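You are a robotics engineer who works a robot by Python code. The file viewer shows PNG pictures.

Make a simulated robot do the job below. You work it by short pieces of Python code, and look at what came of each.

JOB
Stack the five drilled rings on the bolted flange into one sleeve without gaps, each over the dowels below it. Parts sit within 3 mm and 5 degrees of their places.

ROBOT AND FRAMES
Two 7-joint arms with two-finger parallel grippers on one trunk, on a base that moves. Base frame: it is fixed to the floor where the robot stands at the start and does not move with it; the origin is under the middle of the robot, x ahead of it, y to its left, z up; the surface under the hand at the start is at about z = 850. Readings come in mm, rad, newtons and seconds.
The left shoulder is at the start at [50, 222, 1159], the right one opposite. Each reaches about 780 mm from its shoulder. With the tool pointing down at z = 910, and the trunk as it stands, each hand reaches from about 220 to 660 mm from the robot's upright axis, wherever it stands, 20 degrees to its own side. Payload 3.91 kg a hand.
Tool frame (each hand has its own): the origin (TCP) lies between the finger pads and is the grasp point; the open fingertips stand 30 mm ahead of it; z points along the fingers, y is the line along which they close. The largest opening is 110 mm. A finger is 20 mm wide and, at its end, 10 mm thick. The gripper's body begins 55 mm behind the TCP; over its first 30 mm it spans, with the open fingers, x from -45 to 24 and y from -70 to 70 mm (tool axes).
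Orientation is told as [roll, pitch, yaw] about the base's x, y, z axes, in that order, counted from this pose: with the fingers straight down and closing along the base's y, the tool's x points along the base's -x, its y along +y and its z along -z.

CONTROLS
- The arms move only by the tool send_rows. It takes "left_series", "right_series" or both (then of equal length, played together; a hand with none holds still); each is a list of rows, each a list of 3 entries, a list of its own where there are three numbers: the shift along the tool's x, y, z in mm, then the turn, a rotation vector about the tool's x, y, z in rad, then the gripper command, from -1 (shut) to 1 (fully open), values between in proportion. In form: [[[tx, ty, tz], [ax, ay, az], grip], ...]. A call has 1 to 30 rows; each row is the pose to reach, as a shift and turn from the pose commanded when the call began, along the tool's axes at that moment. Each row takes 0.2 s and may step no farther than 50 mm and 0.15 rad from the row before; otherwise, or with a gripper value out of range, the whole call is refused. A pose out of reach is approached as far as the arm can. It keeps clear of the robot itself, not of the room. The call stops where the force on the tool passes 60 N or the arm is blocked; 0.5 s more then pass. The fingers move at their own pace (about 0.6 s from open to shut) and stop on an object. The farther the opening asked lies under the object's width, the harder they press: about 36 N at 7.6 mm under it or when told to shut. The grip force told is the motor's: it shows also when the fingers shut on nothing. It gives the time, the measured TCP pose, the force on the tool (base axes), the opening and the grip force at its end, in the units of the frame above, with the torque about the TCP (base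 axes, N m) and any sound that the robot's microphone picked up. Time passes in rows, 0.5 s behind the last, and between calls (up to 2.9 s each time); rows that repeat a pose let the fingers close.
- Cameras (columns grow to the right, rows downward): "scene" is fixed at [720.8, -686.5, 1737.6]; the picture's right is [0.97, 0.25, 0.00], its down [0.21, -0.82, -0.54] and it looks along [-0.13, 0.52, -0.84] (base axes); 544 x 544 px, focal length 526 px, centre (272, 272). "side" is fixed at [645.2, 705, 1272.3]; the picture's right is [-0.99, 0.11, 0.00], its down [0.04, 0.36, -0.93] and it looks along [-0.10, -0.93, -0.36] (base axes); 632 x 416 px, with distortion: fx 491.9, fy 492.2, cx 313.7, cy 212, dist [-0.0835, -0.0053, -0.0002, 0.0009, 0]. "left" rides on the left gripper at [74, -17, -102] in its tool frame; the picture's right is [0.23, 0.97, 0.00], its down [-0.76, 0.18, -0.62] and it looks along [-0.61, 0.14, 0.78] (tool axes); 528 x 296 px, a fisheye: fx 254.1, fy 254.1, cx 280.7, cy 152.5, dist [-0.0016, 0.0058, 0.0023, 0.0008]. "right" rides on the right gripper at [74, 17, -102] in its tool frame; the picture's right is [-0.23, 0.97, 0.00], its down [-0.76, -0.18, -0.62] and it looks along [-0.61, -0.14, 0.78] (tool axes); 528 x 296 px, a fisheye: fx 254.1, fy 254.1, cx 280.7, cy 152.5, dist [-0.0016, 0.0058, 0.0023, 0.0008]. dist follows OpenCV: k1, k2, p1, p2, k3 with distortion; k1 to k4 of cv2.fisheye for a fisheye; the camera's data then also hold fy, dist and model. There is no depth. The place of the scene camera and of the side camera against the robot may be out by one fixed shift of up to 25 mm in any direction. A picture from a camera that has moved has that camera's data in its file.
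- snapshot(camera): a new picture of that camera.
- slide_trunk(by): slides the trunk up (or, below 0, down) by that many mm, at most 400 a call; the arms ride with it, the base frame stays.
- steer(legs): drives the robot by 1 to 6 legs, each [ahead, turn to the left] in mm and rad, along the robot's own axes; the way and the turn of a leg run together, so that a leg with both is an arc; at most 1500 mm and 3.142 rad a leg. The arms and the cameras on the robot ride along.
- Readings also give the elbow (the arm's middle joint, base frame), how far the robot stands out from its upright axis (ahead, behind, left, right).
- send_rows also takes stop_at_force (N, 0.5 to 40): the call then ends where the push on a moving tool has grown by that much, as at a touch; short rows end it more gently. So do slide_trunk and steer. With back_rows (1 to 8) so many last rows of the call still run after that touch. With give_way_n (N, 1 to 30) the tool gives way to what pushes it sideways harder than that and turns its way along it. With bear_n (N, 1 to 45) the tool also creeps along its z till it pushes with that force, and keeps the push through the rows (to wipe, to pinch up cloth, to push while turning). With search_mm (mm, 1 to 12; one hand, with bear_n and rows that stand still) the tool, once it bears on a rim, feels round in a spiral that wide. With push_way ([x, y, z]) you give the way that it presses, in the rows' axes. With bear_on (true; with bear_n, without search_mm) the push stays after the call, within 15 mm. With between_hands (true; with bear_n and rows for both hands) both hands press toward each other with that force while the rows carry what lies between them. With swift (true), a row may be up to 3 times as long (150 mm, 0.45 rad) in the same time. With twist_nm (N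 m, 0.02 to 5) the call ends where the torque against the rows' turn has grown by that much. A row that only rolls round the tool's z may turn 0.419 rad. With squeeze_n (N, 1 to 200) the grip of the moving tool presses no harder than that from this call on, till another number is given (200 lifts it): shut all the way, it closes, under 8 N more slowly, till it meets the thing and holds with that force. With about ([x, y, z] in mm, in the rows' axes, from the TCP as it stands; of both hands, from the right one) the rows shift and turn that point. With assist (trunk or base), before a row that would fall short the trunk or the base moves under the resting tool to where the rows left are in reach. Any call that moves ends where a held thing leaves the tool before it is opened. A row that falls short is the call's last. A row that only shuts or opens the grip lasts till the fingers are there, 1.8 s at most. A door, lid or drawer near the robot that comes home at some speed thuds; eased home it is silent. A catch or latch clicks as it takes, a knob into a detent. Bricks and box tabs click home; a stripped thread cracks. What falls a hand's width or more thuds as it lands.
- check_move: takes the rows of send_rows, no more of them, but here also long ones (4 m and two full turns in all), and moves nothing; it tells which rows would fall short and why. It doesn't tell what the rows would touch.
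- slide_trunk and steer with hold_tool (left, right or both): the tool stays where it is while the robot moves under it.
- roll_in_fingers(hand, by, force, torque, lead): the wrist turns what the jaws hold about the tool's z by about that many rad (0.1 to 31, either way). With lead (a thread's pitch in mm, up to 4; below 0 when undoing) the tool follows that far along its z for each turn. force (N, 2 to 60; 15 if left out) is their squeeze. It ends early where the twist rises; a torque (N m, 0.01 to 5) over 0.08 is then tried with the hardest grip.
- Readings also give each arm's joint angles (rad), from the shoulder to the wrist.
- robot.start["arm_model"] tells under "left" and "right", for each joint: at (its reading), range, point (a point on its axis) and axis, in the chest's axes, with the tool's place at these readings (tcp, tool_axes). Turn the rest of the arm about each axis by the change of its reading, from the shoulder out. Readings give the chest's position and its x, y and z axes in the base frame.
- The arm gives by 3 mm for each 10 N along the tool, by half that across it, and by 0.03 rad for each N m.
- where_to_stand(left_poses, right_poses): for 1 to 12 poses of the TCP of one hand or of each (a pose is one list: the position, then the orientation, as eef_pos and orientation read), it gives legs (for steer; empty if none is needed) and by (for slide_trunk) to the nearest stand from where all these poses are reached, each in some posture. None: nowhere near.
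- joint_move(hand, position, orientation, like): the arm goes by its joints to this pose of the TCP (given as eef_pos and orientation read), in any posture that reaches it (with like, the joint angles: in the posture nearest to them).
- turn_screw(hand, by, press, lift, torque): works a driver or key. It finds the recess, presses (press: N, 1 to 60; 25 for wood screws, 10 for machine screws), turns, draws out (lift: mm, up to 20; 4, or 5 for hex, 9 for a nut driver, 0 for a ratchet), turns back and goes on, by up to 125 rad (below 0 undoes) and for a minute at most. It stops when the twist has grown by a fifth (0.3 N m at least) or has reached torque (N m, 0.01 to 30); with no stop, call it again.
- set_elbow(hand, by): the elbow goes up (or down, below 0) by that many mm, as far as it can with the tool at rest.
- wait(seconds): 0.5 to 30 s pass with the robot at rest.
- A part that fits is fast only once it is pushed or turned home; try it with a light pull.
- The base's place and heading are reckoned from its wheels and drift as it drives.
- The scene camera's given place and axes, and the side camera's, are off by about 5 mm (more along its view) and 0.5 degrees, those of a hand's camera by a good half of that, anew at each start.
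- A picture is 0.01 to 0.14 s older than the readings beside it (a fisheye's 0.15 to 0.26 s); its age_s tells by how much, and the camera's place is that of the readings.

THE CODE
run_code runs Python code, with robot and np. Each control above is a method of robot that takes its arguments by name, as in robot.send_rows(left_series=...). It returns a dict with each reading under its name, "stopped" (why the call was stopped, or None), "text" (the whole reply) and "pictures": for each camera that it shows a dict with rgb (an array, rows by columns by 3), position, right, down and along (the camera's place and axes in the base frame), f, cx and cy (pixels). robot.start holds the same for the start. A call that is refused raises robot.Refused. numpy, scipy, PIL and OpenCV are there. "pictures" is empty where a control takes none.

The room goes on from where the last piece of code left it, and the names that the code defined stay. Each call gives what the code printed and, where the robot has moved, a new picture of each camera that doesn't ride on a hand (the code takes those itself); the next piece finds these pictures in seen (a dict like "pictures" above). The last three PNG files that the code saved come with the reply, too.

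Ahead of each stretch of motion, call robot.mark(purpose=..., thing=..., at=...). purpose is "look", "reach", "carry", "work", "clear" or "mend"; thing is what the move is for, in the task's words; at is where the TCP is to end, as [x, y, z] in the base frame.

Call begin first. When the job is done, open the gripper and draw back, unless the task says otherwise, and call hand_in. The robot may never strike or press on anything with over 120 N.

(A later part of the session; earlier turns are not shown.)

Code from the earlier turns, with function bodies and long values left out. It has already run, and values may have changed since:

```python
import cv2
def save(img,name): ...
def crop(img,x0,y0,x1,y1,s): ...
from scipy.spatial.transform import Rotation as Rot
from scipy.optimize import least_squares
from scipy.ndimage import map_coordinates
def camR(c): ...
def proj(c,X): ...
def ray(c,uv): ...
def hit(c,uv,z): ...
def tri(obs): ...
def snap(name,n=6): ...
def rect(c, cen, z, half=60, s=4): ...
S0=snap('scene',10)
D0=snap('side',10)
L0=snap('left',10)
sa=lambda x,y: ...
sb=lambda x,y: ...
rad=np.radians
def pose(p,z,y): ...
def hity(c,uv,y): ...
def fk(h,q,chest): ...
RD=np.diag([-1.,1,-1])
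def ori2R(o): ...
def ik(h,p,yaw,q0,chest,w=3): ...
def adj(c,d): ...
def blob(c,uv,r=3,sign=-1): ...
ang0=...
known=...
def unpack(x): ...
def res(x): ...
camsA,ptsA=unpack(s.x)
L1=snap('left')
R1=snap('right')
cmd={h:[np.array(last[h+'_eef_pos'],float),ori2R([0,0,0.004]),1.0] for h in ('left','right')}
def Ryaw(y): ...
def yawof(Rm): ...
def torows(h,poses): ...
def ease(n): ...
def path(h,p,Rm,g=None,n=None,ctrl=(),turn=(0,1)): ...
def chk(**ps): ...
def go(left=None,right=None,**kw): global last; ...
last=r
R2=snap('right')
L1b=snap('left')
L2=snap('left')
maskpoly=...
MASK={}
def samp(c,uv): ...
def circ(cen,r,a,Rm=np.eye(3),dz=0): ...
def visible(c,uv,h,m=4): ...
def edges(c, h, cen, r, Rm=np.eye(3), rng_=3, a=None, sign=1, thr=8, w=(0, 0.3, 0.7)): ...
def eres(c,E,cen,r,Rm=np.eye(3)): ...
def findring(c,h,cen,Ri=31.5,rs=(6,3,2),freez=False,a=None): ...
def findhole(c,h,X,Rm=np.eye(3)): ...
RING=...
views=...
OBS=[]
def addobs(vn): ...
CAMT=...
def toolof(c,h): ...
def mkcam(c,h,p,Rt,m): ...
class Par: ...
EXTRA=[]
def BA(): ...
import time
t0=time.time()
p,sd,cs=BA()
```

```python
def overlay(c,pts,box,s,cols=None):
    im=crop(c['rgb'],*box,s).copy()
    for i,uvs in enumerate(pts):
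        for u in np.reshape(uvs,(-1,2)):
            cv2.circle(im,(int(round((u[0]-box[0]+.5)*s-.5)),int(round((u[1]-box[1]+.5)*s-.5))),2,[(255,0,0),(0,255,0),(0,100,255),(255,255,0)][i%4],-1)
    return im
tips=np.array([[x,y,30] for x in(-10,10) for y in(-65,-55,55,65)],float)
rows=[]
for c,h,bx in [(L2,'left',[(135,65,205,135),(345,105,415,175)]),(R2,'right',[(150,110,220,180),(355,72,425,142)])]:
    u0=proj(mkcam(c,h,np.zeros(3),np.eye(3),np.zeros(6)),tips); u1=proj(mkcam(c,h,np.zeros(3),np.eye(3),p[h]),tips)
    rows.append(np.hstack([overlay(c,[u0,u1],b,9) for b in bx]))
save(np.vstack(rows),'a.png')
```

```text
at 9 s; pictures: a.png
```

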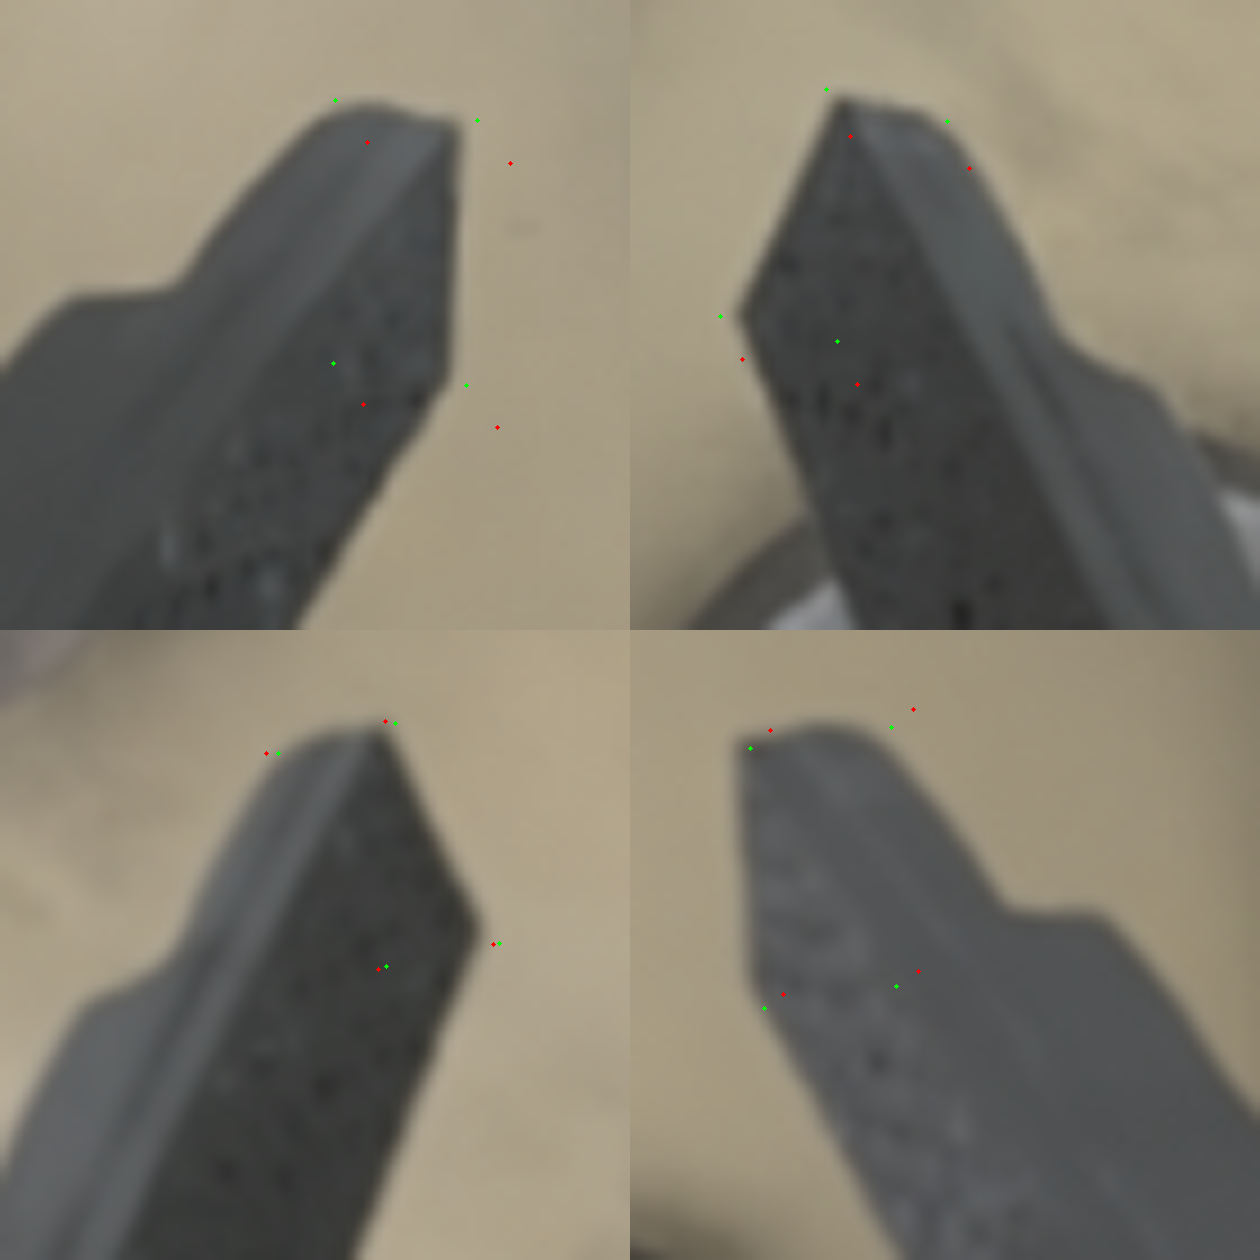

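```python
def bp(b,x,y,s=9): return np.array([b[0]+(x+.5)/s-.5,b[1]+(y+.5)/s-.5])
TIP={'left':[((1,-1),bp((135,65),460,123)),((-1,-1),bp((135,65),450,378)),((1,1),bp((345,105),206,93)),((-1,1),bp((345,105),106,315))],
'right':[((1,-1),bp((150,110),387,94)),((-1,-1),bp((150,110),487,300)),((1,1),bp((355,72),104,108)),((-1,1),bp((355,72),120,355))]}
def BA():
    P_=Par(); P_.add('com',[0,0,0],15); P_.add('odo',[0,0,0,0,0,0],[3,3,.3,.0005,.0005,.004]); P_.add('tip',[10,55],[.5,.6])
    for h in 'SD': P_.add(h,np.zeros(6),[5]*3+[.007]*3)
    for h in MASK: P_.add(h,np.zeros(6),[2.2]*3+[.004]*3)
    for h in ['S','D','left','right']: P_.add('b'+h,0,.2)
    for vn,v in views.items():
        if v[1] in MASK: P_.add(vn,np.zeros(6),[1.2]*3+[.002]*3)
    for k in RING: P_.add('c'+k,RING[k][:2],20)
    for k in 'RDTKM': P_.add('a'+k,ang0[k][0],5)
    P_.add('z',867,10); P_.add('zF',882,10); P_.add('Ri',31.5,2); P_.add('Rp',40.5,2)
    def cams(p):
        o={}
        for vn,(c,h,_,_) in views.items():
            if h in MASK:
                t,Rt=toolof(c,h); t=t+p[vn][:3]; Rt=Rot.from_rotvec(p[vn][3:]).as_matrix()@Rt
                if vn=='L0': Ro=Rot.from_rotvec(p['odo'][3:]).as_matrix(); t=Ro@t+p['odo'][:3]; Rt=Ro@Rt
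                o[vn]=mkcam(c,h,t,Rt,p[h])
            else: o[vn]=adj(c,p[h]+np.r_[p['com'],0,0,0])
        return o
    def f(p):
        cs=cams(p); r=[]
        for vn,k,E,hs in OBS:
            cen=np.r_[p['c'+k],p['zF' if k=='F' else 'z']]; c=cs[vn]
            r.append((eres(c,E[::2],cen,p['Ri'][0])-p['b'+views[vn][1]])/.3)
            for a,u in zip(p.get('a'+k,[]),hs):
                if u is not None: r.append((proj(c,circ(cen,p['Rp'][0],rad(a))[0])-u)/.2)
        Ro=Rot.from_rotvec(p['odo'][3:]).as_matrix()
        for cn,X,uv in known: r.append((proj(cs[cn+'0'],Ro@np.array(X)+p['odo'][:3])-uv)/.8)
        for h in MASK:
            c=mkcam(L0,h,np.zeros(3),np.eye(3),p[h])
            for sg,u in TIP[h]: r.append((proj(c,np.r_[np.array(sg)*p['tip'],30])-u)/.5)
        return np.concatenate(r)
    p,sd,o=P_.solve(f,loss='soft_l1',f_scale=2,max_nfev=20); print('rms',np.sqrt(np.mean(o.fun**2)))
    return p,sd,cams(p)
PB,sd,cs=BA()
for k in PB: print(k,PB[k].round(4),sd[k].round(4))
def tcam(c,h): return mkcam(c,h,np.zeros(3),np.eye(3),PB[h])
def ccam(c,h): return mkcam(c,h,cmd[h][0],cmd[h][1],PB[h])
def totool(c,h,X):
    ct=tcam(c,h); return ct['position']+camR(ct).T@camR(c)@(X-c['position'])
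xr=totool(cs['L2'],'left',np.r_[PB['cR'],PB['z']]); print('R in tool',xr, 'in cmd frame',cmd['left'][0]+cmd['left'][1]@xr, toolof(L2,'left')[0])
```

```text
rms 0.5659906755813628
com [-8.1528 -0.4385  2.0502] [3.7622 3.5938 4.1735]
odo [ 2.7865 -0.81   -0.0719  0.0001  0.0002 -0.0006] [1.1665 1.4577 0.2948 0.0005 0.0005 0.0019]
tip [ 9.5934 55.4558] [0.135  0.3083]
S [-3.5784 -1.4573  5.1769 -0.0037  0.0011  0.0065] [3.9107 3.8306 4.0776 0.0014 0.0014 0.0017]
D [ 1.7384  1.4659 -4.2657 -0.0001 -0.0049 -0.0061] [3.849  3.8348 4.0314 0.0007 0.0009 0.0017]
left [-2.2311  3.6818  0.5837  0.0018 -0.0062  0.0056] [0.5015 0.3534 0.7608 0.0015 0.0022 0.0018]
right [ 0.7786  2.4437 -4.3359  0.005   0.0065 -0.001 ] [0.6192 0.4113 0.8243 0.0019 0.003  0.0019]
bS [-0.153] [0.046]
bD [-0.2386] [0.0446]
bleft [-0.2194] [0.0462]
bright [-0.3394] [0.0677]
L0 [ 0.5942  1.7294  0.4434 -0.     -0.0001  0.    ] [0.8333 1.0249 0.873  0.0015 0.0018 0.0017]
L1 [-2.9455  0.25   -0.3846 -0.001  -0.0002 -0.0017] [0.9516 0.7467 0.7267 0.0015 0.0018 0.0016]
L2 [ 1.5043 -0.92    2.392  -0.0003 -0.0009  0.0003] [0.8642 0.811  0.7749 0.0019 0.002  0.0019]
R1 [ 0.4405  0.4726  2.1948  0.001  -0.0014 -0.0014] [0.8571 0.7923 0.7892 0.0018 0.0021 0.0017]
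R2 [-0.262   0.2959 -2.7018  0.0052  0.003   0.0041] [0.8893 0.789  0.8208 0.0031 0.0021 0.0018]
cF [ 553.544  -158.3224] [0.7714 0.7031]
cR [612.3593 130.6696] [0.8692 0.7867]
cD [ 766.8942 -229.5714] [0.8174 0.7789]
cT [790.215  137.0416] [0.9563 0.8473]
cK [ 780.4356 -435.3183] [0.9577 1.0812]
cM [ 599.6346 -455.2375] [0.9168 1.0804]
aR [ 85.7817 -13.6973] [0.206  0.2355]
aD [167.7268 327.5477] [0.297 0.3  ]
aT [194.6324 239.7608] [0.4213 0.3442]
aK [180.7928  50.8218] [0.4664 0.3543]
aM [ -3.7986 -75.4849] [0.3616 0.3728]
z [866.9855] [0.8228]
zF [880.6973] [0.7876]
Ri [32.1729] [0.1146]
Rp [40.9401] [0.1157]
R in tool [-0.30983875  3.81603665 80.45816146] in cmd frame [610.26935715 132.99234525 864.54183854] [607.71845233 129.76945059 945.06096307]
at 9 s; pictures: none, as the robot has not moved
```

```python
Ri=float(PB['Ri'][0]); Rp=float(PB['Rp'][0]); HA={k:PB['a'+k].copy() for k in 'RDTKM'}
def fitring(c,h,k,cen,yaw,free=True,a=None,verbose=True):
    # c: camera in a z-up frame; returns centre, turn against the start pose
    cen,r,E,rms=findring(c,h,cen,Ri,a=a)
    hs=[findhole(c,h,circ(cen,Rp*r/Ri,rad(x+yaw))[0]) for x in HA.get(k,[])]
    def f(x):
        Rm=Rot.from_rotvec([x[4],x[5],0]).as_matrix()
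        r=[(eres(c,E,x[:3],Ri,Rm)-PB['b'+h])/.3,x[4:6]/(.01 if free=='tilt' else .002),[(x[3]-yaw)/10,(x[2]-cen[2])/(5 if free else .01)]]
        r+=[(proj(c,circ(x[:3],Rp,rad(a_+x[3]),Rm)[0])-u)/.15 for a_,u in zip(HA.get(k,[]),hs) if u is not None]
        return np.concatenate(r)
    s=least_squares(f,np.r_[cen,yaw,0,0],loss='soft_l1',f_scale=2); x=s.x
    pol=[(lambda d:(round(float(np.hypot(*d[:2])),2),round(float(np.degrees(np.arctan2(d[1],d[0]))),2)))(hit(c,u,x[2])-x[:3]) if u is not None else None for u in hs]
    if verbose: print(k,'centre',x[:3].round(2),'turn',x[3].round(2),'tilt',np.degrees(x[4:]).round(2),'n',len(E),'rms',round(rms,2),'holes',pol)
    return x[:3],x[3],E,hs
robot.mark(purpose='reach',thing='drilled ring R',at=[611,132,883])
go(left=path('left',[610.3,133,883],Ryaw(-54),n=4,ctrl=[[610.3,133,935]]))
L3=snap('left'); c=ccam(L3,'left'); o=fitring(c,'left','R',[610.3,133,864.5],0)
print(toolof(L3,'left')[0])
save(overlay(L3,[o[2][:,1:3],o[3]],(130,0,440,220),4),'a.png')
```

```text
left cmd [610.3 133.  883. ] -54.0 | pos [609.9, 131.3, 884.7] [ -0.17   0.06 -53.86] F [-0.2, -0.5, -0.7] M [0.01, 0.02, 0.02] w 109.9 0.1 q [1.518, 0.682, -1.815, 1.965, -1.712, 1.332, -2.78]
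stopped: None t 10.1 chest [228.0, -0.0, 1163.1] {"left joints allow a turn about the tool's z of": [0.175, -5.76]}
R centre [610.51 132.78 861.82] turn -0.35 tilt [-0.06  0.08] n 84 rms 0.25 holes [(40.85, 85.51), (41.67, -14.45)]
[611.29685438 132.00908464 885.31539307]
at 10 s; pictures: scene, side, a.png
```

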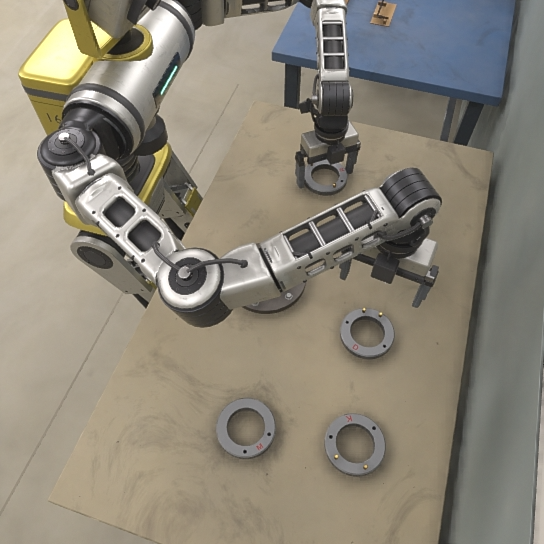

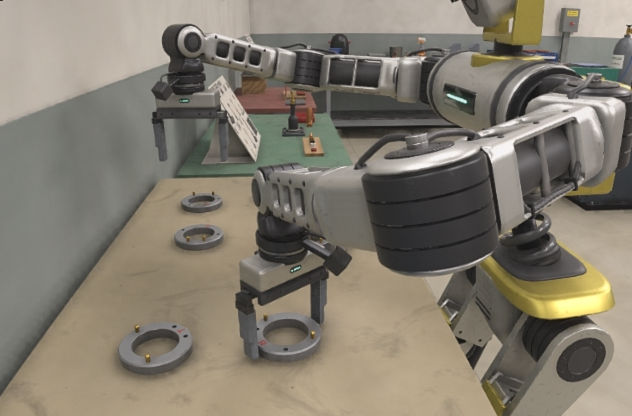

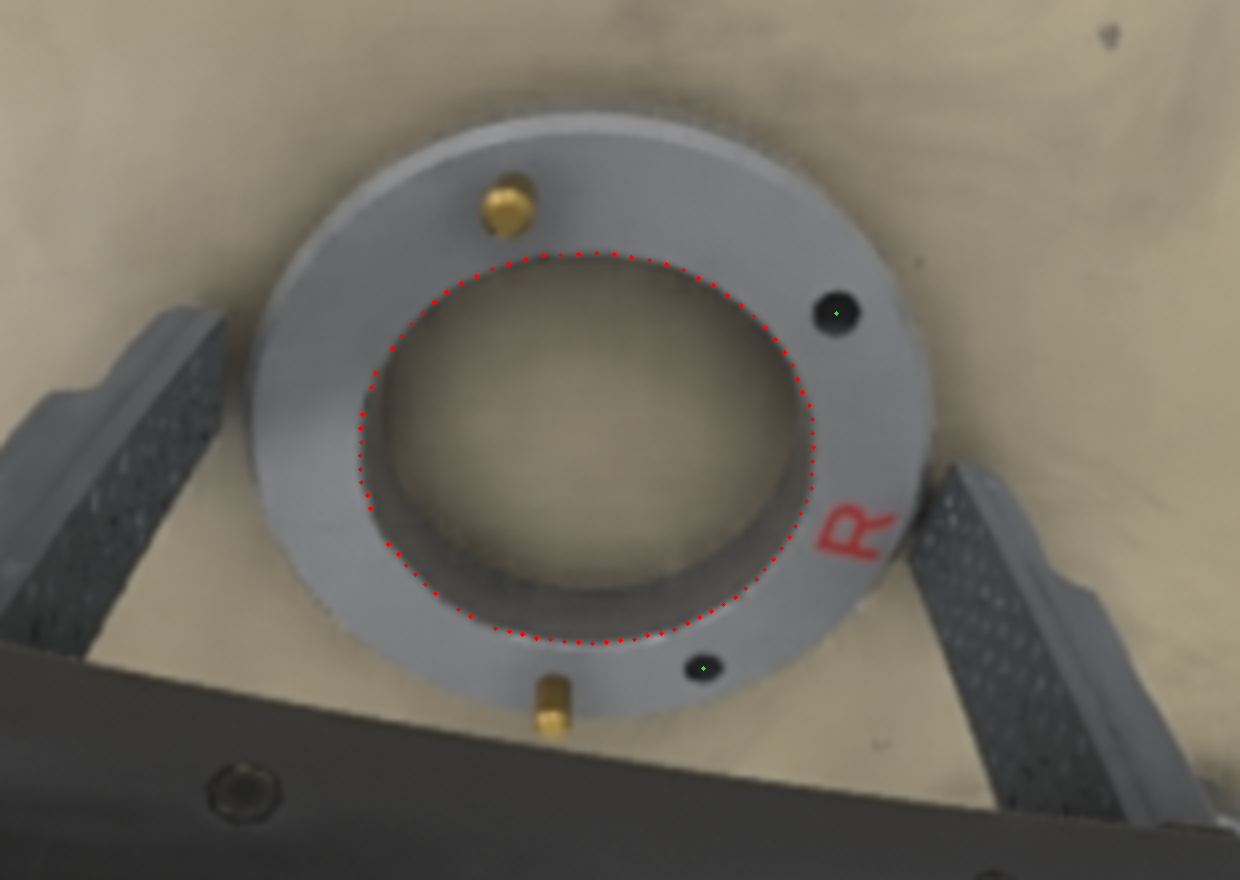

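```python
pg=np.array([610.4,132.9,880.]); Rg=Ryaw(-54)
go(left=[(pg,Rg,1.0),(pg,Rg,-1.0)])
L4=snap('left'); c=ccam(L4,'left'); o=fitring(c,'left','R',[610.3,133,862],0,free='tilt')
print(toolof(L4,'left')[0])
save(overlay(L4,[o[2][:,1:3],o[3]],(130,0,440,220),4),'a.png')
```

```text
left cmd [610.4 132.9 880. ] -54.0 | pos [611.1, 132.6, 882.3] [ -0.17   0.06 -53.86] F [-1.0, 0.5, 3.1] M [0.01, 0.04, -0.01] w 99.3 36.1 q [1.513, 0.682, -1.817, 1.962, -1.719, 1.326, -2.782]
stopped: None t 11.2 chest [227.9, -0.0, 1163.1] {"left joints allow a turn about the tool's z of": [0.175, -5.76]}
R centre [610.48 133.04 861.99] turn -0.42 tilt [-0.34  0.1 ] n 78 rms 0.25 holes [(40.9, 85.53), (41.64, -14.45)]
[611.43059196 131.9574638  882.42253964]
at 11 s; pictures: scene, side, a.png
```

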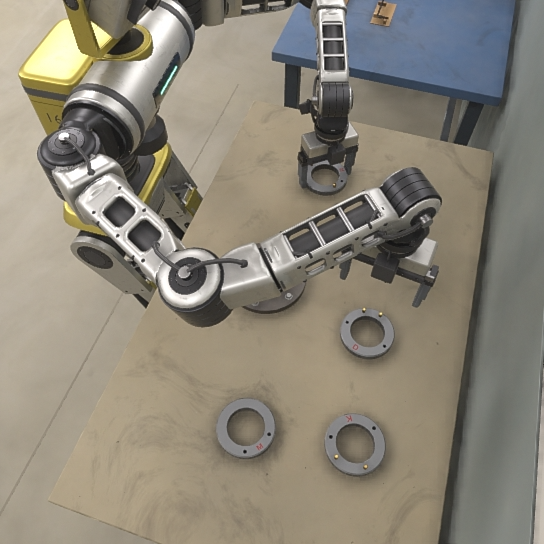

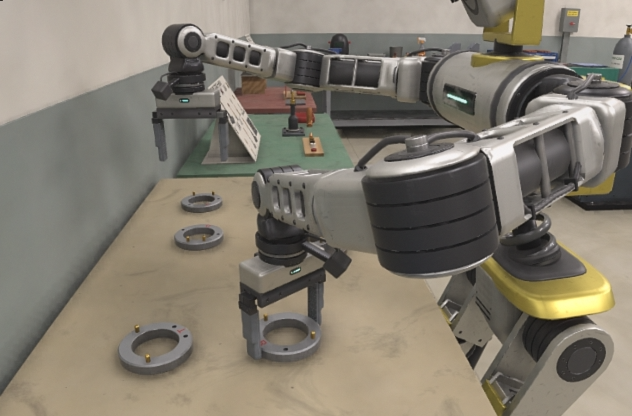

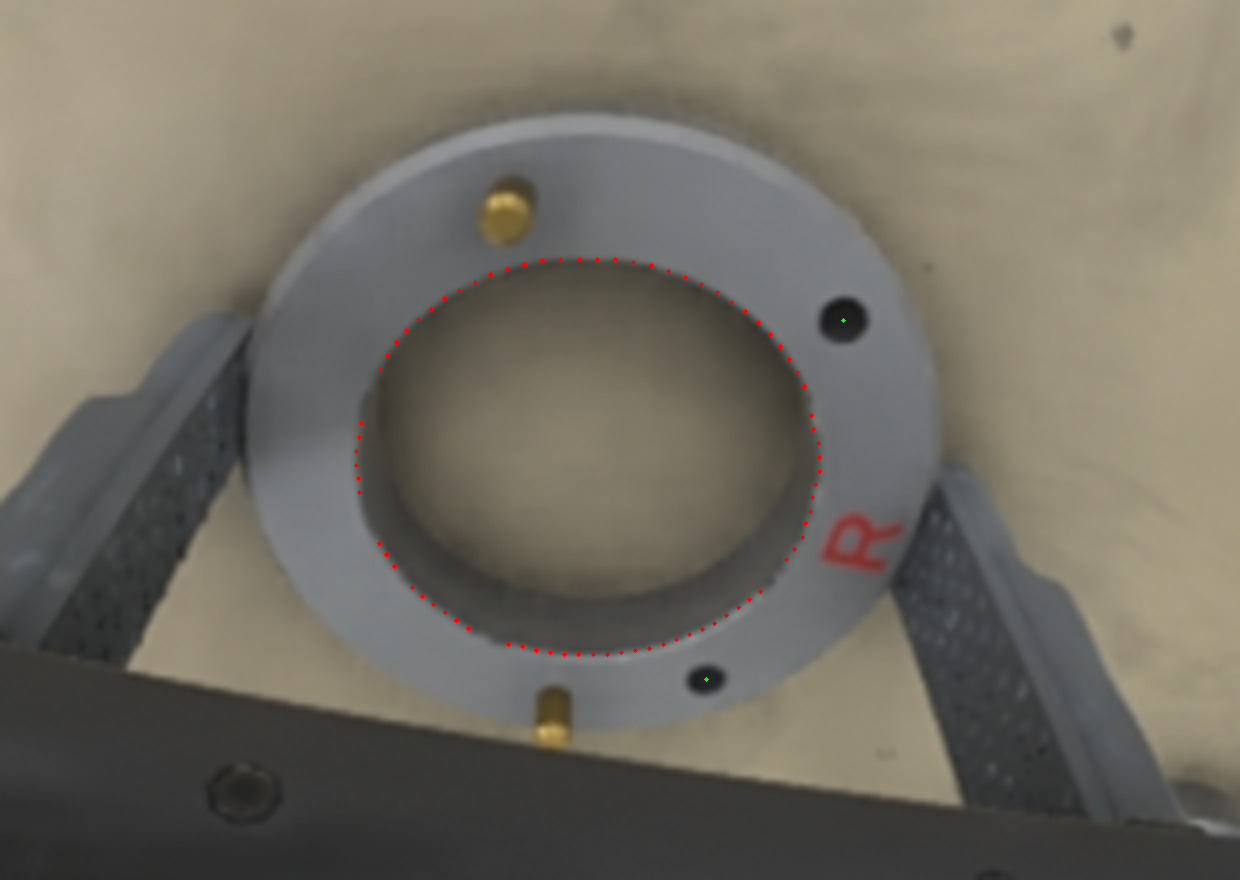

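```python
E=edges(c,'left',o[0],Ri,a=np.linspace(0,2*np.pi,360,endpoint=False)); q=hit(c,E[:,1:3],o[0][2])-o[0]; rr=np.hypot(q[:,0],q[:,1]); aa=np.arctan2(q[:,1],q[:,0])
print([(n,round(abs(2*np.mean((rr-rr.mean())*np.exp(-1j*n*aa))),2)) for n in range(1,34) if abs(2*np.mean((rr-rr.mean())*np.exp(-1j*n*aa)))>.04])
HD=9.
def finddowel(c,h,X):
    u=proj(c,X+[0,0,HD/2])
    if not visible(c,u,h,5): return None
    a=proj(c,X+[0,0,HD])-proj(c,X); Ln=np.linalg.norm(a); a/=Ln; n=np.array([-a[1],a[0]]); sc=c['f']/np.linalg.norm(X-c['position'])
    im=c['fl']; sat=(im[...,0]-im[...,2])/(im[...,0]+im[...,2]+10); yy,xx=np.mgrid[:sat.shape[0],:sat.shape[1]]
    for it in range(3):
        dx,dy=xx-u[0],yy-u[1]; m=np.hypot(np.maximum(np.abs(dx*a[0]+dy*a[1])-Ln/2,0),dx*n[0]+dy*n[1])<3.5*sc+1.5
        w=np.clip(sat-.15,0,.12)*m
        if w.sum()<.05: return None
        u=np.array([(w*xx).sum(),(w*yy).sum()])/w.sum()
    return u,np.array([n/.25,a/(.25+.12*Ln)])
views['L3']=(L3,'left',mkcam(L3,'left',*toolof(L3,'left'),PB['left']),'R'); addobs('L3'); cs['L3']=views['L3'][2]
DOB=[]
for vn,k in [(a,b) for a,b,_,_ in OBS]:
    if k=='M': continue
    h=views[vn][1]; cen=findring(cs[vn],h,np.r_[PB['c'+k],PB['zF' if k=='F' else 'z']],Ri,rs=(3,2))[0]+[0,0,.8]
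    for i,a in enumerate(ang0[k][1]):
        d=finddowel(cs[vn],h,circ(cen,41,rad(a))[0])
        if d is not None:
            DOB.append((vn,k,i,*d)); q=hit(cs[vn],d[0],cen[2]+HD/2)-cen; print(vn,k,i,np.hypot(*q[:2]).round(1),np.degrees(np.arctan2(q[1],q[0])).round(1),end=' | ')
NEXT={'F':'R','R':'D','D':'T','T':'K','K':'M'}
# dowel i of k takes hole j of the next ring; rel = turn of next ring against k (both from their start poses)
MATE={'F':[1,0],'R':[0,1],'D':[1,0],'T':[0,1],'K':[1,0]}
def BA():
    P_=Par(); P_.add('com',[0,0,0],15); P_.add('odo',[0,0,0,0,0,0],[3,3,.3,.0005,.0005,.004]); P_.add('tip',[10,55],[.5,.6])
    for h in 'SD': P_.add(h,np.zeros(6),[5]*3+[.007]*3)
    for h in MASK: P_.add(h,np.zeros(6),[2.5]*3+[.004]*3)
    for h in ['S','D','left','right']: P_.add('b'+h,0,.2)
    for vn,v in views.items():
        if v[1] in MASK: P_.add(vn,np.zeros(6),[1.2]*3+[.003]*3)
    for k in RING: P_.add('c'+k,RING[k][:2],20)
    for k in 'RDTKM': P_.add('a'+k,ang0[k][0],5)
    for k,n in NEXT.items(): P_.add('rel'+n,(ang0[k][1][0]-ang0[n][0][MATE[k][0]]+180)%360-180,5)
    P_.add('z',867,10); P_.add('zF',882,10); P_.add('Ri',32,2); P_.add('Rp',41,.15); P_.add('ch',.8,.5); P_.add('hd',4.5,1.5)
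    def cams(p):
        o={}
        for vn,(c,h,_,_) in views.items():
            if h in MASK:
                t,Rt=toolof(c,h); t=t+p[vn][:3]; Rt=Rot.from_rotvec(p[vn][3:]).as_matrix()@Rt
                if vn=='L0': Ro=Rot.from_rotvec(p['odo'][3:]).as_matrix(); t=Ro@t+p['odo'][:3]; Rt=Ro@Rt
                o[vn]=mkcam(c,h,t,Rt,p[h])
            else: o[vn]=adj(c,p[h]+np.r_[p['com'],0,0,0])
        return o
    def f(p):
        cs=cams(p); r=[]; C=lambda k:np.r_[p['c'+k],p['zF' if k=='F' else 'z']]
        for vn,k,E,hs in OBS:
            cen=C(k); c=cs[vn]
            e=np.maximum(eres(c,E[::2],cen-[0,0,p['ch'][0]],p['Ri'][0]),eres(c,E[::2],cen,p['Ri'][0]+p['ch'][0]))
            r.append((e-p['b'+views[vn][1]])/.3)
            for a,u in zip(p.get('a'+k,[]),hs):
                if u is not None: r.append((proj(c,circ(cen,p['Rp'][0],rad(a))[0])-u)/.15)
        for vn,k,i,u,W in DOB:
            n=NEXT[k]; r.append(W@(proj(cs[vn],circ(C(k),p['Rp'][0],rad(p['a'+n][MATE[k][i]]+p['rel'+n][0]),dz=p['hd'][0])[0])-u))
        Ro=Rot.from_rotvec(p['odo'][3:]).as_matrix()
        for cn,X,uv in known: r.append((proj(cs[cn+'0'],Ro@np.array(X)+p['odo'][:3])-uv)/.8)
        for h in MASK:
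            c=mkcam(L0,h,np.zeros(3),np.eye(3),p[h])
            for sg,u in TIP[h]: r.append((proj(c,np.r_[np.array(sg)*p['tip'],30])-u)/.5)
        return np.concatenate(r)
    p,sd,o=P_.solve(f,loss='soft_l1',f_scale=2,max_nfev=15); print('rms',np.sqrt(np.mean(o.fun**2)))
    return p,sd,cams(p)
PB,sd,cs=BA()
for k in PB: print(k,PB[k].round(4),sd[k].round(4))
```

```text
[(1, np.float64(0.09)), (2, np.float64(0.13)), (3, np.float64(0.07)), (4, np.float64(0.08)), (5, np.float64(0.1)), (7, np.float64(0.07)), (8, np.float64(0.1)), (9, np.float64(0.05)), (12, np.float64(0.07)), (13, np.float64(0.1)), (14, np.float64(0.05)), (17, np.float64(0.07)), (19, np.float64(0.07)), (21, np.float64(0.06)), (22, np.float64(0.04))]
L3 R [609.9 133.2 867.6] 31.11 81 0.26 [(39.7, 85.7), (40.45, -14.17)]
S0 F 0 40.6 126.0 | S0 F 1 40.7 -132.4 | S0 R 0 41.5 150.7 | S0 R 1 40.2 -48.3 | S0 D 0 42.3 109.2 | S0 D 1 41.5 64.5 | S0 T 0 43.2 86.6 | S0 T 1 41.5 -43.9 | S0 K 0 41.0 -129.8 | S0 K 1 41.1 -57.9 | D0 F 0 38.5 128.8 | D0 F 1 42.5 -131.8 | D0 R 0 40.8 150.6 | D0 R 1 42.6 -50.2 | D0 D 0 38.2 110.7 | D0 D 1 39.0 63.3 | D0 T 0 39.1 86.1 | D0 T 1 42.6 -44.0 | L0 R 0 40.7 151.0 | L0 R 1 42.2 -47.1 | L1 R 0 40.7 151.1 | L1 R 1 40.9 -49.1 | L1 T 0 41.4 85.6 | L1 T 1 42.6 -42.0 | L1 D 0 39.8 109.4 | L1 D 1 40.7 64.9 | L1 K 0 42.8 -127.0 | L1 K 1 43.8 -58.4 | L2 R 0 40.4 151.2 | L2 R 1 42.3 -48.4 | R2 F 0 41.7 127.8 | R2 F 1 41.8 -134.2 | R2 D 0 40.7 110.4 | R2 D 1 40.5 64.8 | L3 R 0 39.4 151.5 | L3 R 1 41.1 -48.7 | rms 0.5697119497616336
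com [-6.2299  0.1869  1.8146] [3.7765 3.7113 4.2401]
odo [ 2.3891 -0.6828 -0.1199  0.      0.0002 -0.0001] [1.0556 1.4839 0.2996 0.0005 0.0005 0.0021]
tip [ 9.6472 56.0143] [0.1411 0.3537]
S [-4.596  -2.2606  6.7244 -0.0043  0.0013  0.0072] [3.987  3.8577 4.1951 0.0013 0.0013 0.0017]
D [-0.5486  3.2965 -3.9057 -0.0001 -0.0046 -0.0053] [3.8589 3.8907 4.1325 0.0006 0.0008 0.0017]
left [-2.0446  3.9048  0.8538 -0.0009 -0.0055  0.0052] [0.5142 0.5167 0.8023 0.0019 0.0022 0.002 ]
right [ 1.9369  2.4924 -5.353   0.0039  0.0032 -0.0007] [0.6636 0.4663 0.8961 0.0022 0.0032 0.0021]
bS [-0.1311] [0.0371]
bD [-0.1802] [0.0379]
bleft [-0.193] [0.0395]
bright [-0.3001] [0.0535]
L0 [ 0.5857  1.3639  0.6513 -0.0024 -0.0009 -0.0001] [0.8601 0.9988 0.9033 0.0021 0.0024 0.0021]
L1 [-2.6137  0.5124 -0.147  -0.0035 -0.0003 -0.0012] [0.8223 0.6815 0.7067 0.0019 0.0023 0.0018]
L2 [ 0.8182 -0.5705  1.8623 -0.0006 -0.0028 -0.    ] [0.7091 0.6742 0.7114 0.0027 0.003  0.0021]
R1 [ 0.5991  0.5361  0.5329  0.0005 -0.0031 -0.0011] [0.8401 0.7632 0.7777 0.0022 0.0031 0.0021]
R2 [ 0.0877 -0.0566 -4.2132  0.0097  0.0034  0.005 ] [0.8366 0.7622 0.843  0.0037 0.0025 0.0021]
L3 [ 0.4799 -0.6175  2.2675  0.0025 -0.0029  0.0004] [0.6917 0.6562 0.7284 0.0027 0.0027 0.0021]
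cF [ 553.6105 -157.8802] [0.6867 0.6842]
cR [612.3457 131.6531] [0.7438 0.6805]
cD [ 767.4807 -229.177 ] [0.7519 0.7568]
cT [790.5821 138.1367] [0.824  0.7381]
cK [ 781.1937 -435.3144] [0.9407 1.0177]
cM [ 599.9226 -455.4184] [0.9197 1.0082]
aR [ 86.1709 -13.7946] [0.158  0.1606]
aD [167.5865 327.6745] [0.2046 0.1988]
aT [194.4233 239.5257] [0.2748 0.2612]
aK [180.9147  51.0505] [0.3207 0.2617]
aM [ -3.5841 -75.4847] [0.2679 0.2552]
relR [140.3919] [0.3787]
relD [-16.4589] [0.211]
relT [-129.5165] [0.3161]
relK [-93.9655] [0.3686]
relM [-54.2735] [0.4584]
z [866.6909] [0.7522]
zF [880.6157] [0.7288]
Ri [32.2004] [0.0868]
Rp [40.9734] [0.0826]
ch [0.7941] [0.0779]
hd [5.5813] [0.3115]
at 11 s; pictures: none, as the robot has not moved
```

```python
Ri=float(PB['Ri'][0]); Rp=float(PB['Rp'][0]); CH=float(PB['ch'][0]); HA={k:PB['a'+k].copy() for k in 'RDTKM'}
DA={k:np.array([HA[n][j]+PB['rel'+n][0] for j in MATE[k]]) for k,n in NEXT.items()}; print(DA)
pt=np.r_[np.array([610.5,133.])+PB['cF']-PB['cR'],932]; print(pt)
pl=path('left',pt,Ryaw(86.8),ctrl=[[610.4,132.9,990],[pt[0],pt[1],985]],turn=(.04,.97)); print(len(pl)); r=chk(left=pl)
assert 'fall short' not in r['text']
robot.mark(purpose='carry',thing='drilled ring R',at=[553,-158,912])
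go(left=pl)
L5=snap('left'); R5=snap('right'); D5=snap('side')
print(toolof(L5,'left')[0])
save(crop(L5['rgb'],130,0,440,220,4),'a.png'); save(np.hstack([crop(R5['rgb'],50,0,200,150,5),crop(D5['rgb'],255,155,355,280,6)]),'b.png')
```

```text
{'F': array([126.59737284, 226.56287622]), 'R': array([151.12765466, 311.21564162]), 'D': array([110.009118  ,  64.90679214]), 'T': array([ 86.94915163, -42.91500135]), 'K': array([-129.75814046,  -57.85762185])}
[ 551.76472954 -156.53322227  932.        ]
23
every row is in reach
left cmd [ 551.8 -156.5  932. ] 86.8 | pos [592.8, 49.9, 956.8] [ 0.34 -0.11 -5.96] F [-0.4, 0.3, -0.2] M [-0.02, 0.01, -0.01] w 0.1 28.0 q [1.655, 0.44, -1.707, 1.948, -1.539, 1.456, -1.749]
stopped: stopped in row 9 (left hand): the held thing left the tool; the commanded pose is now the measured one t 13.5 chest [226.6, -1.2, 1159.6] {"left joints allow a turn about the tool's z of": [1.222, -4.712], 'stopped in row 9 (left hand)': 'the held thing left the tool; the commanded pose is now the measured one'}
[594.57896828  48.56323682 956.6545288 ]
at 14 s; pictures: scene, side, a.png, b.png
```

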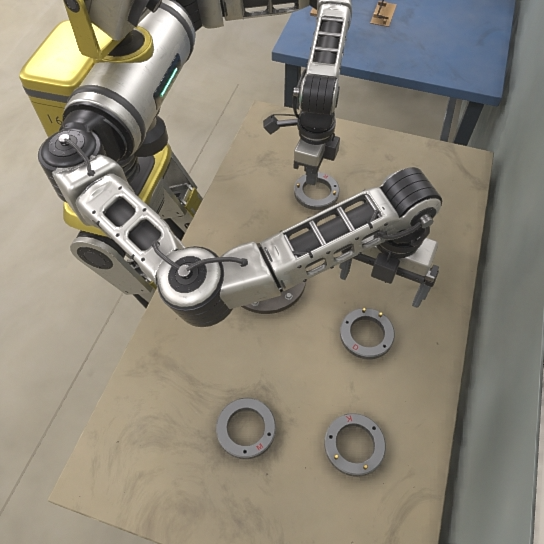

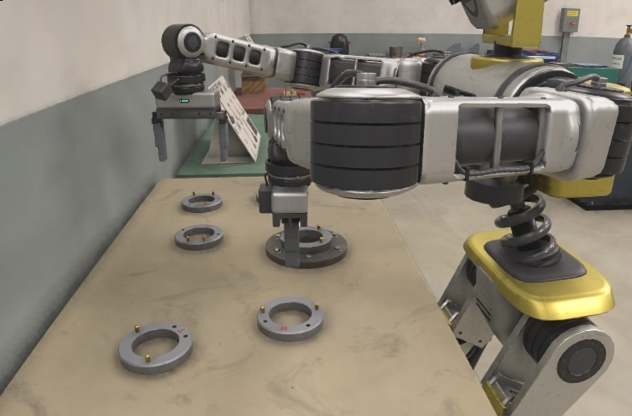

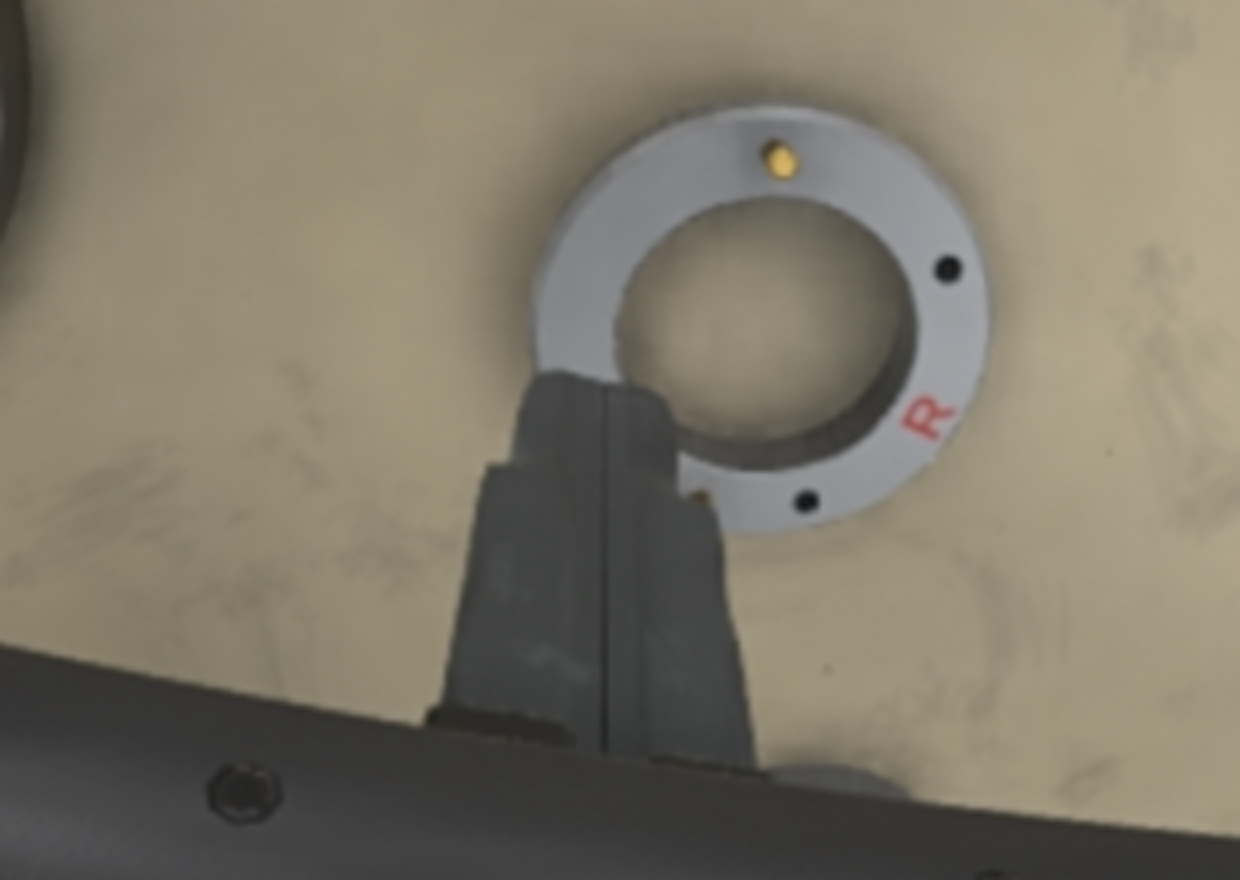

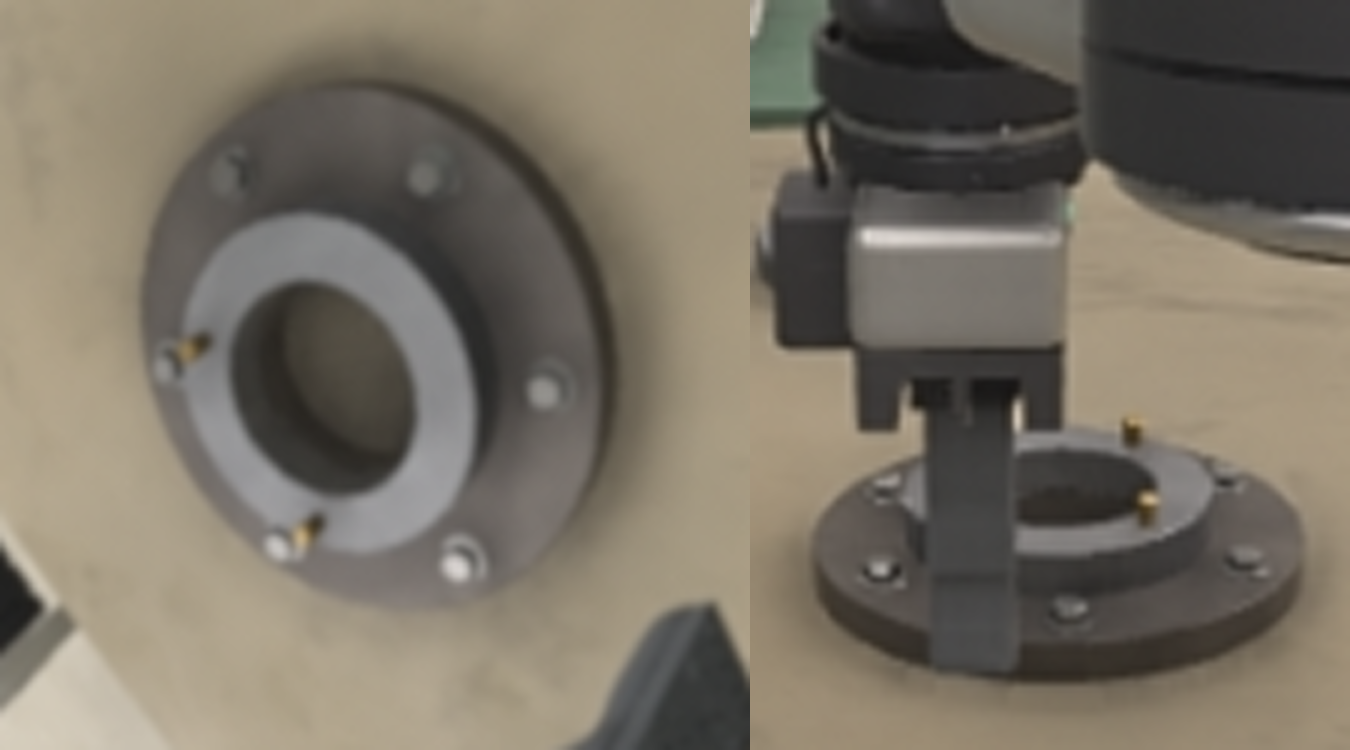

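```python
print(last['text'])
print([ (x[0].round(0).tolist(),round(yawof(x[1])),x[2]) for x in pl[:10]])
tp,tR=toolof(L5,'left'); print(np.degrees(Rot.from_matrix(tR@RD).as_euler('xyz')))
cmd['left']=[(tp+last['left_eef_pos'])/2,ori2R(last['left_orientation']),-1.0]
def fitring(c,h,k,cen,yaw,free=True,a=None,verbose=True):
    cen,r,E,rms=findring(c,h,np.array(cen)-[0,0,CH],Ri,a=a); cen=cen+[0,0,CH]
    hs=[findhole(c,h,circ(cen,Rp*r/Ri,rad(x+yaw))[0]) for x in HA.get(k,[])]
    def f(x):
        Rm=Rot.from_rotvec([x[4],x[5],0]).as_matrix()
        r=[(eres(c,E,x[:3]-[0,0,CH],Ri,Rm)-PB['b'+h])/.3,x[4:6]/(.02 if free=='tilt' else .002),[(x[3]-yaw)/10,(x[2]-cen[2])/(5 if free else .01)]]
        r+=[(proj(c,circ(x[:3],Rp,rad(a_+x[3]),Rm)[0])-u)/.15 for a_,u in zip(HA.get(k,[]),hs) if u is not None]
        return np.concatenate(r)
    s=least_squares(f,np.r_[cen,yaw,0,0],loss='soft_l1',f_scale=2); x=s.x
    pol=[(lambda d:(round(float(np.hypot(*d[:2])),2),round(float(np.degrees(np.arctan2(d[1],d[0]))),2)))(hit(c,u,x[2])-x[:3]) if u is not None else None for u in hs]
    if verbose: print(k,'centre',x[:3].round(2),'turn',x[3].round(2),'tilt',np.degrees(x[4:]).round(2),'n',len(E),'rms',round(rms,2),'holes',pol)
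    return x[:3],x[3],E,[u for u in hs if u is not None]
c=ccam(L5,'left'); ce=hit(c,(130+765/4,335/4),865); d=hit(c,(130+948/4,269/4),865)-ce; yw=np.degrees(np.arctan2(d[1],d[0]))-HA['R'][0]; print(ce,yw)
o=fitring(c,'left','R',ce,yw)
S5=snap('scene'); SC=lambda c:adj(c,PB['S']+np.r_[PB['com'],0,0,0]); DC=lambda c:adj(c,PB['D']+np.r_[PB['com'],0,0,0])
fitring(DC(D5),'D','R',np.r_[o[0][:2],866.7],o[1],free=False)
save(np.vstack([np.hstack([crop(x['rgb'],140,60,220,150,7),crop(x['rgb'],335,100,415,190,7)]) for x in (L3,L4)]),'a.png')
```

```text
clock: 13.5
left_eef_pos: [592.8, 49.9, 956.8]
left_orientation: [0.006, -0.002, -0.104]
left_wrist_force: [-0.4, 0.3, -0.2]
left_moment: [-0.02, 0.01, -0.01]
left_gripper_width: 0.1
left_gripper_force: 28.0
left_joint angles: [1.655, 0.44, -1.707, 1.948, -1.539, 1.456, -1.749]
left_elbow: [550.8, 332.4, 1179.2]
right_eef_pos: [765.6, -228.4, 1050.0]
right_orientation: [-0.003, -0.001, -1.743]
right_wrist_force: [-0.5, 0.3, -0.8]
right_moment: [0.0, 0.05, 0.01]
right_gripper_width: 110.1
right_gripper_force: 0.1
right_joint angles: [1.6, 0.637, -1.344, 1.288, 1.525, -1.813, 2.396]
right_elbow: [530.0, -379.7, 1171.2]
left joints allow a turn about the tool's z of: [1.222, -4.712]
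trunk travel left (down, up): [-402.0, 81.0]
robot x, y, heading: [227.4, 0.1, 0.007]
stands out: [607.0, 293.0, 389.0, 452.0]
chest position: [226.6, -1.2, 1159.6]
chest axes: [[1.0, 0.0042, -0.0003], [-0.0042, 1.0, 0.0], [0.0003, 0.0, 1.0]]
stopped in row 9 (left hand): the held thing left the tool; the commanded pose is now the measured one
[([610.0, 132.0, 888.0], -54, np.float64(-1.0)), ([610.0, 130.0, 897.0], -52, np.float64(-1.0)), ([609.0, 126.0, 907.0], -47, np.float64(-1.0)), ([608.0, 120.0, 916.0], -41, np.float64(-1.0)), ([606.0, 111.0, 926.0], -34, np.float64(-1.0)), ([603.0, 99.0, 936.0], -28, np.float64(-1.0)), ([600.0, 83.0, 944.0], -20, np.float64(-1.0)), ([597.0, 65.0, 952.0], -13, np.float64(-1.0)), ([593.0, 45.0, 958.0], -5, np.float64(-1.0)), ([588.0, 23.0, 963.0], 3, np.float64(-1.0))]
[ 0.26688966 -0.13468635 -6.11800448]
[599.18297467  87.2649717  865.        ] 35.00412248843013
R centre [600.7  88.1 864.9] turn 37.92 tilt [0.14 0.09] n 80 rms 0.25 holes [(40.7, 124.18), (40.91, 24.03)]
R centre [602.72  86.79 866.7 ] turn 37.9 tilt [-0.01  0.07] n 79 rms 0.16 holes [(41.43, 123.58), (41.17, 24.65)]
at 14 s; pictures: a.png
```

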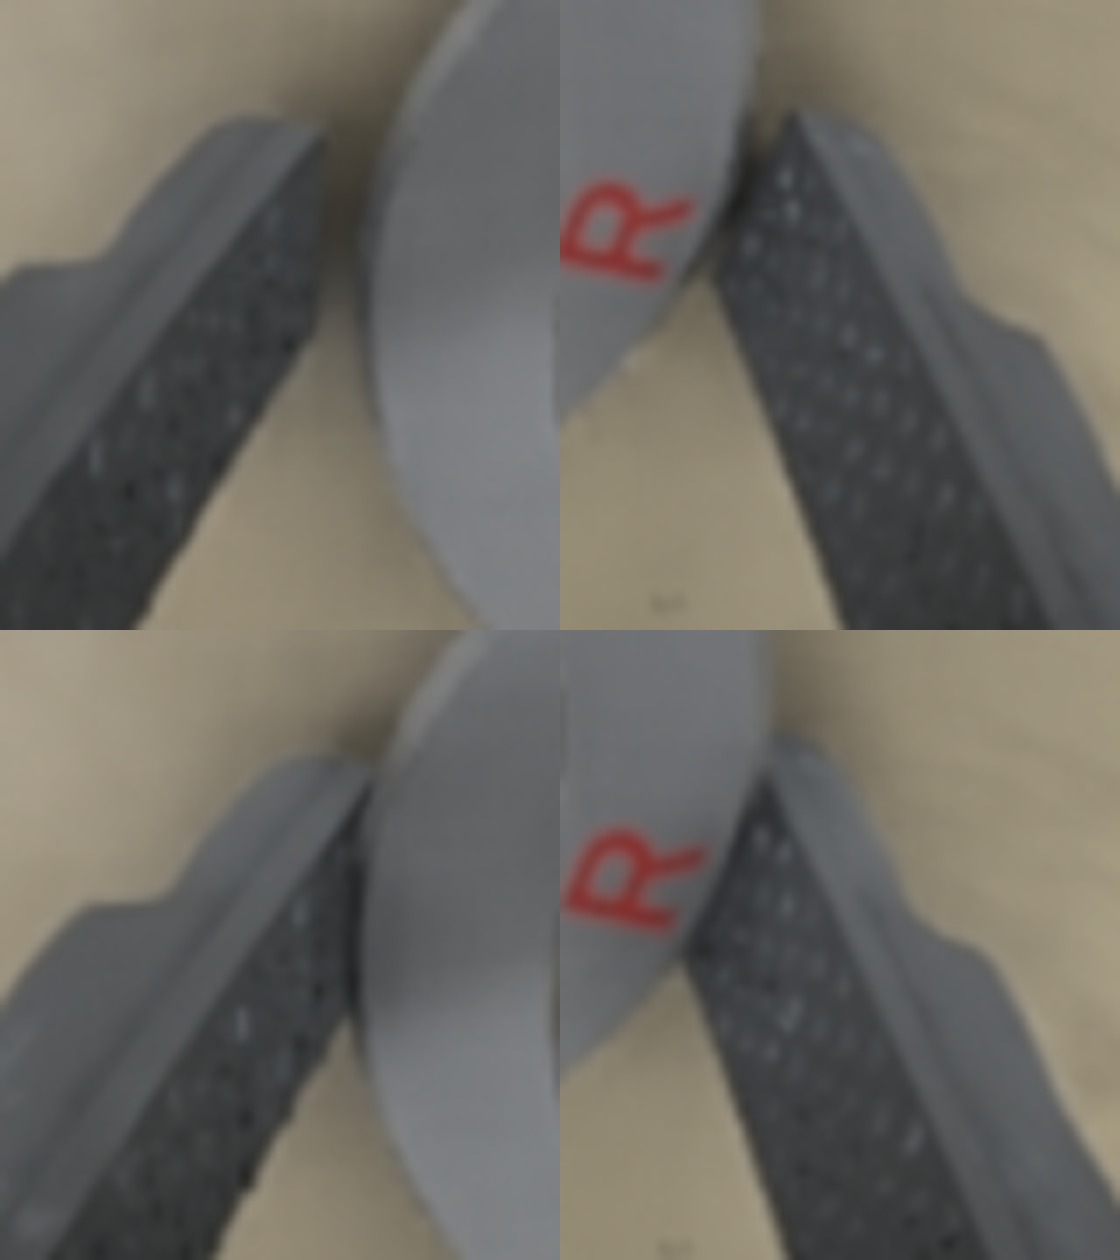

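```python
robot.mark(purpose='mend',thing='drilled ring R',at=[601,88,881])
pl=path('left',[600.7,88.1,883],Ryaw(-12),n=8,ctrl=[[600.7,88.1,955],[600.7,88.1,940],[600.7,88.1,920]],turn=(0,.7))
pl=[(a,b,1.0) for a,b,_ in pl]; print([x[0].round().tolist() for x in pl])
go(left=pl)
L6=snap('left'); c=ccam(L6,'left'); o=fitring(c,'left','R',[600.7,88.1,864.9],37.9); print(toolof(L6,'left')[0])
D6=snap('side')
for X in (R2,R5): fitring(ccam(X,'right'),'right','D',[766,-229,868],0)
save(overlay(L6,[o[2][:,1:3],o[3]],(130,0,440,220),3),'a.png'); save(crop(D6['rgb'],235,260,345,360,9),'b.png')
```

```text
[[596.0, 61.0, 956.0], [598.0, 72.0, 952.0], [599.0, 81.0, 946.0], [600.0, 86.0, 936.0], [601.0, 88.0, 924.0], [601.0, 88.0, 909.0], [601.0, 88.0, 895.0], [601.0, 88.0, 883.0]]
left cmd [600.7  88.1 883. ] -12.0 | pos [601.2, 89.4, 881.0] [  0.06  -0.17 -11.86] F [-0.8, 0.5, -0.5] M [-0.02, 0.01, -0.03] w 109.5 0.0 q [1.515, 0.548, -1.81, 1.95, -1.719, 1.342, -1.929]
stopped: None t 15.5 chest [226.4, -1.2, 1159.5] {"left joints allow a turn about the tool's z of": [1.047, -5.236]}
R centre [601.75  87.93 864.17] turn 37.94 tilt [0.01 0.01] n 85 rms 0.27 holes [(40.82, 124.29), (40.86, 23.91)]
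[600.07223048  88.76271908 881.11980733]
D centre [ 768.4  -229.57  870.42] turn -0.5 tilt [-0.    0.01] n 90 rms 0.13 holes [(40.72, 167.08), (40.92, -32.8)]
D centre [ 765.63 -228.14  864.76] turn 0.01 tilt [0. 0.] n 90 rms 0.13 holes [(40.85, 167.57), (40.84, -32.29)]
at 16 s; pictures: scene, side, a.png, b.png
```

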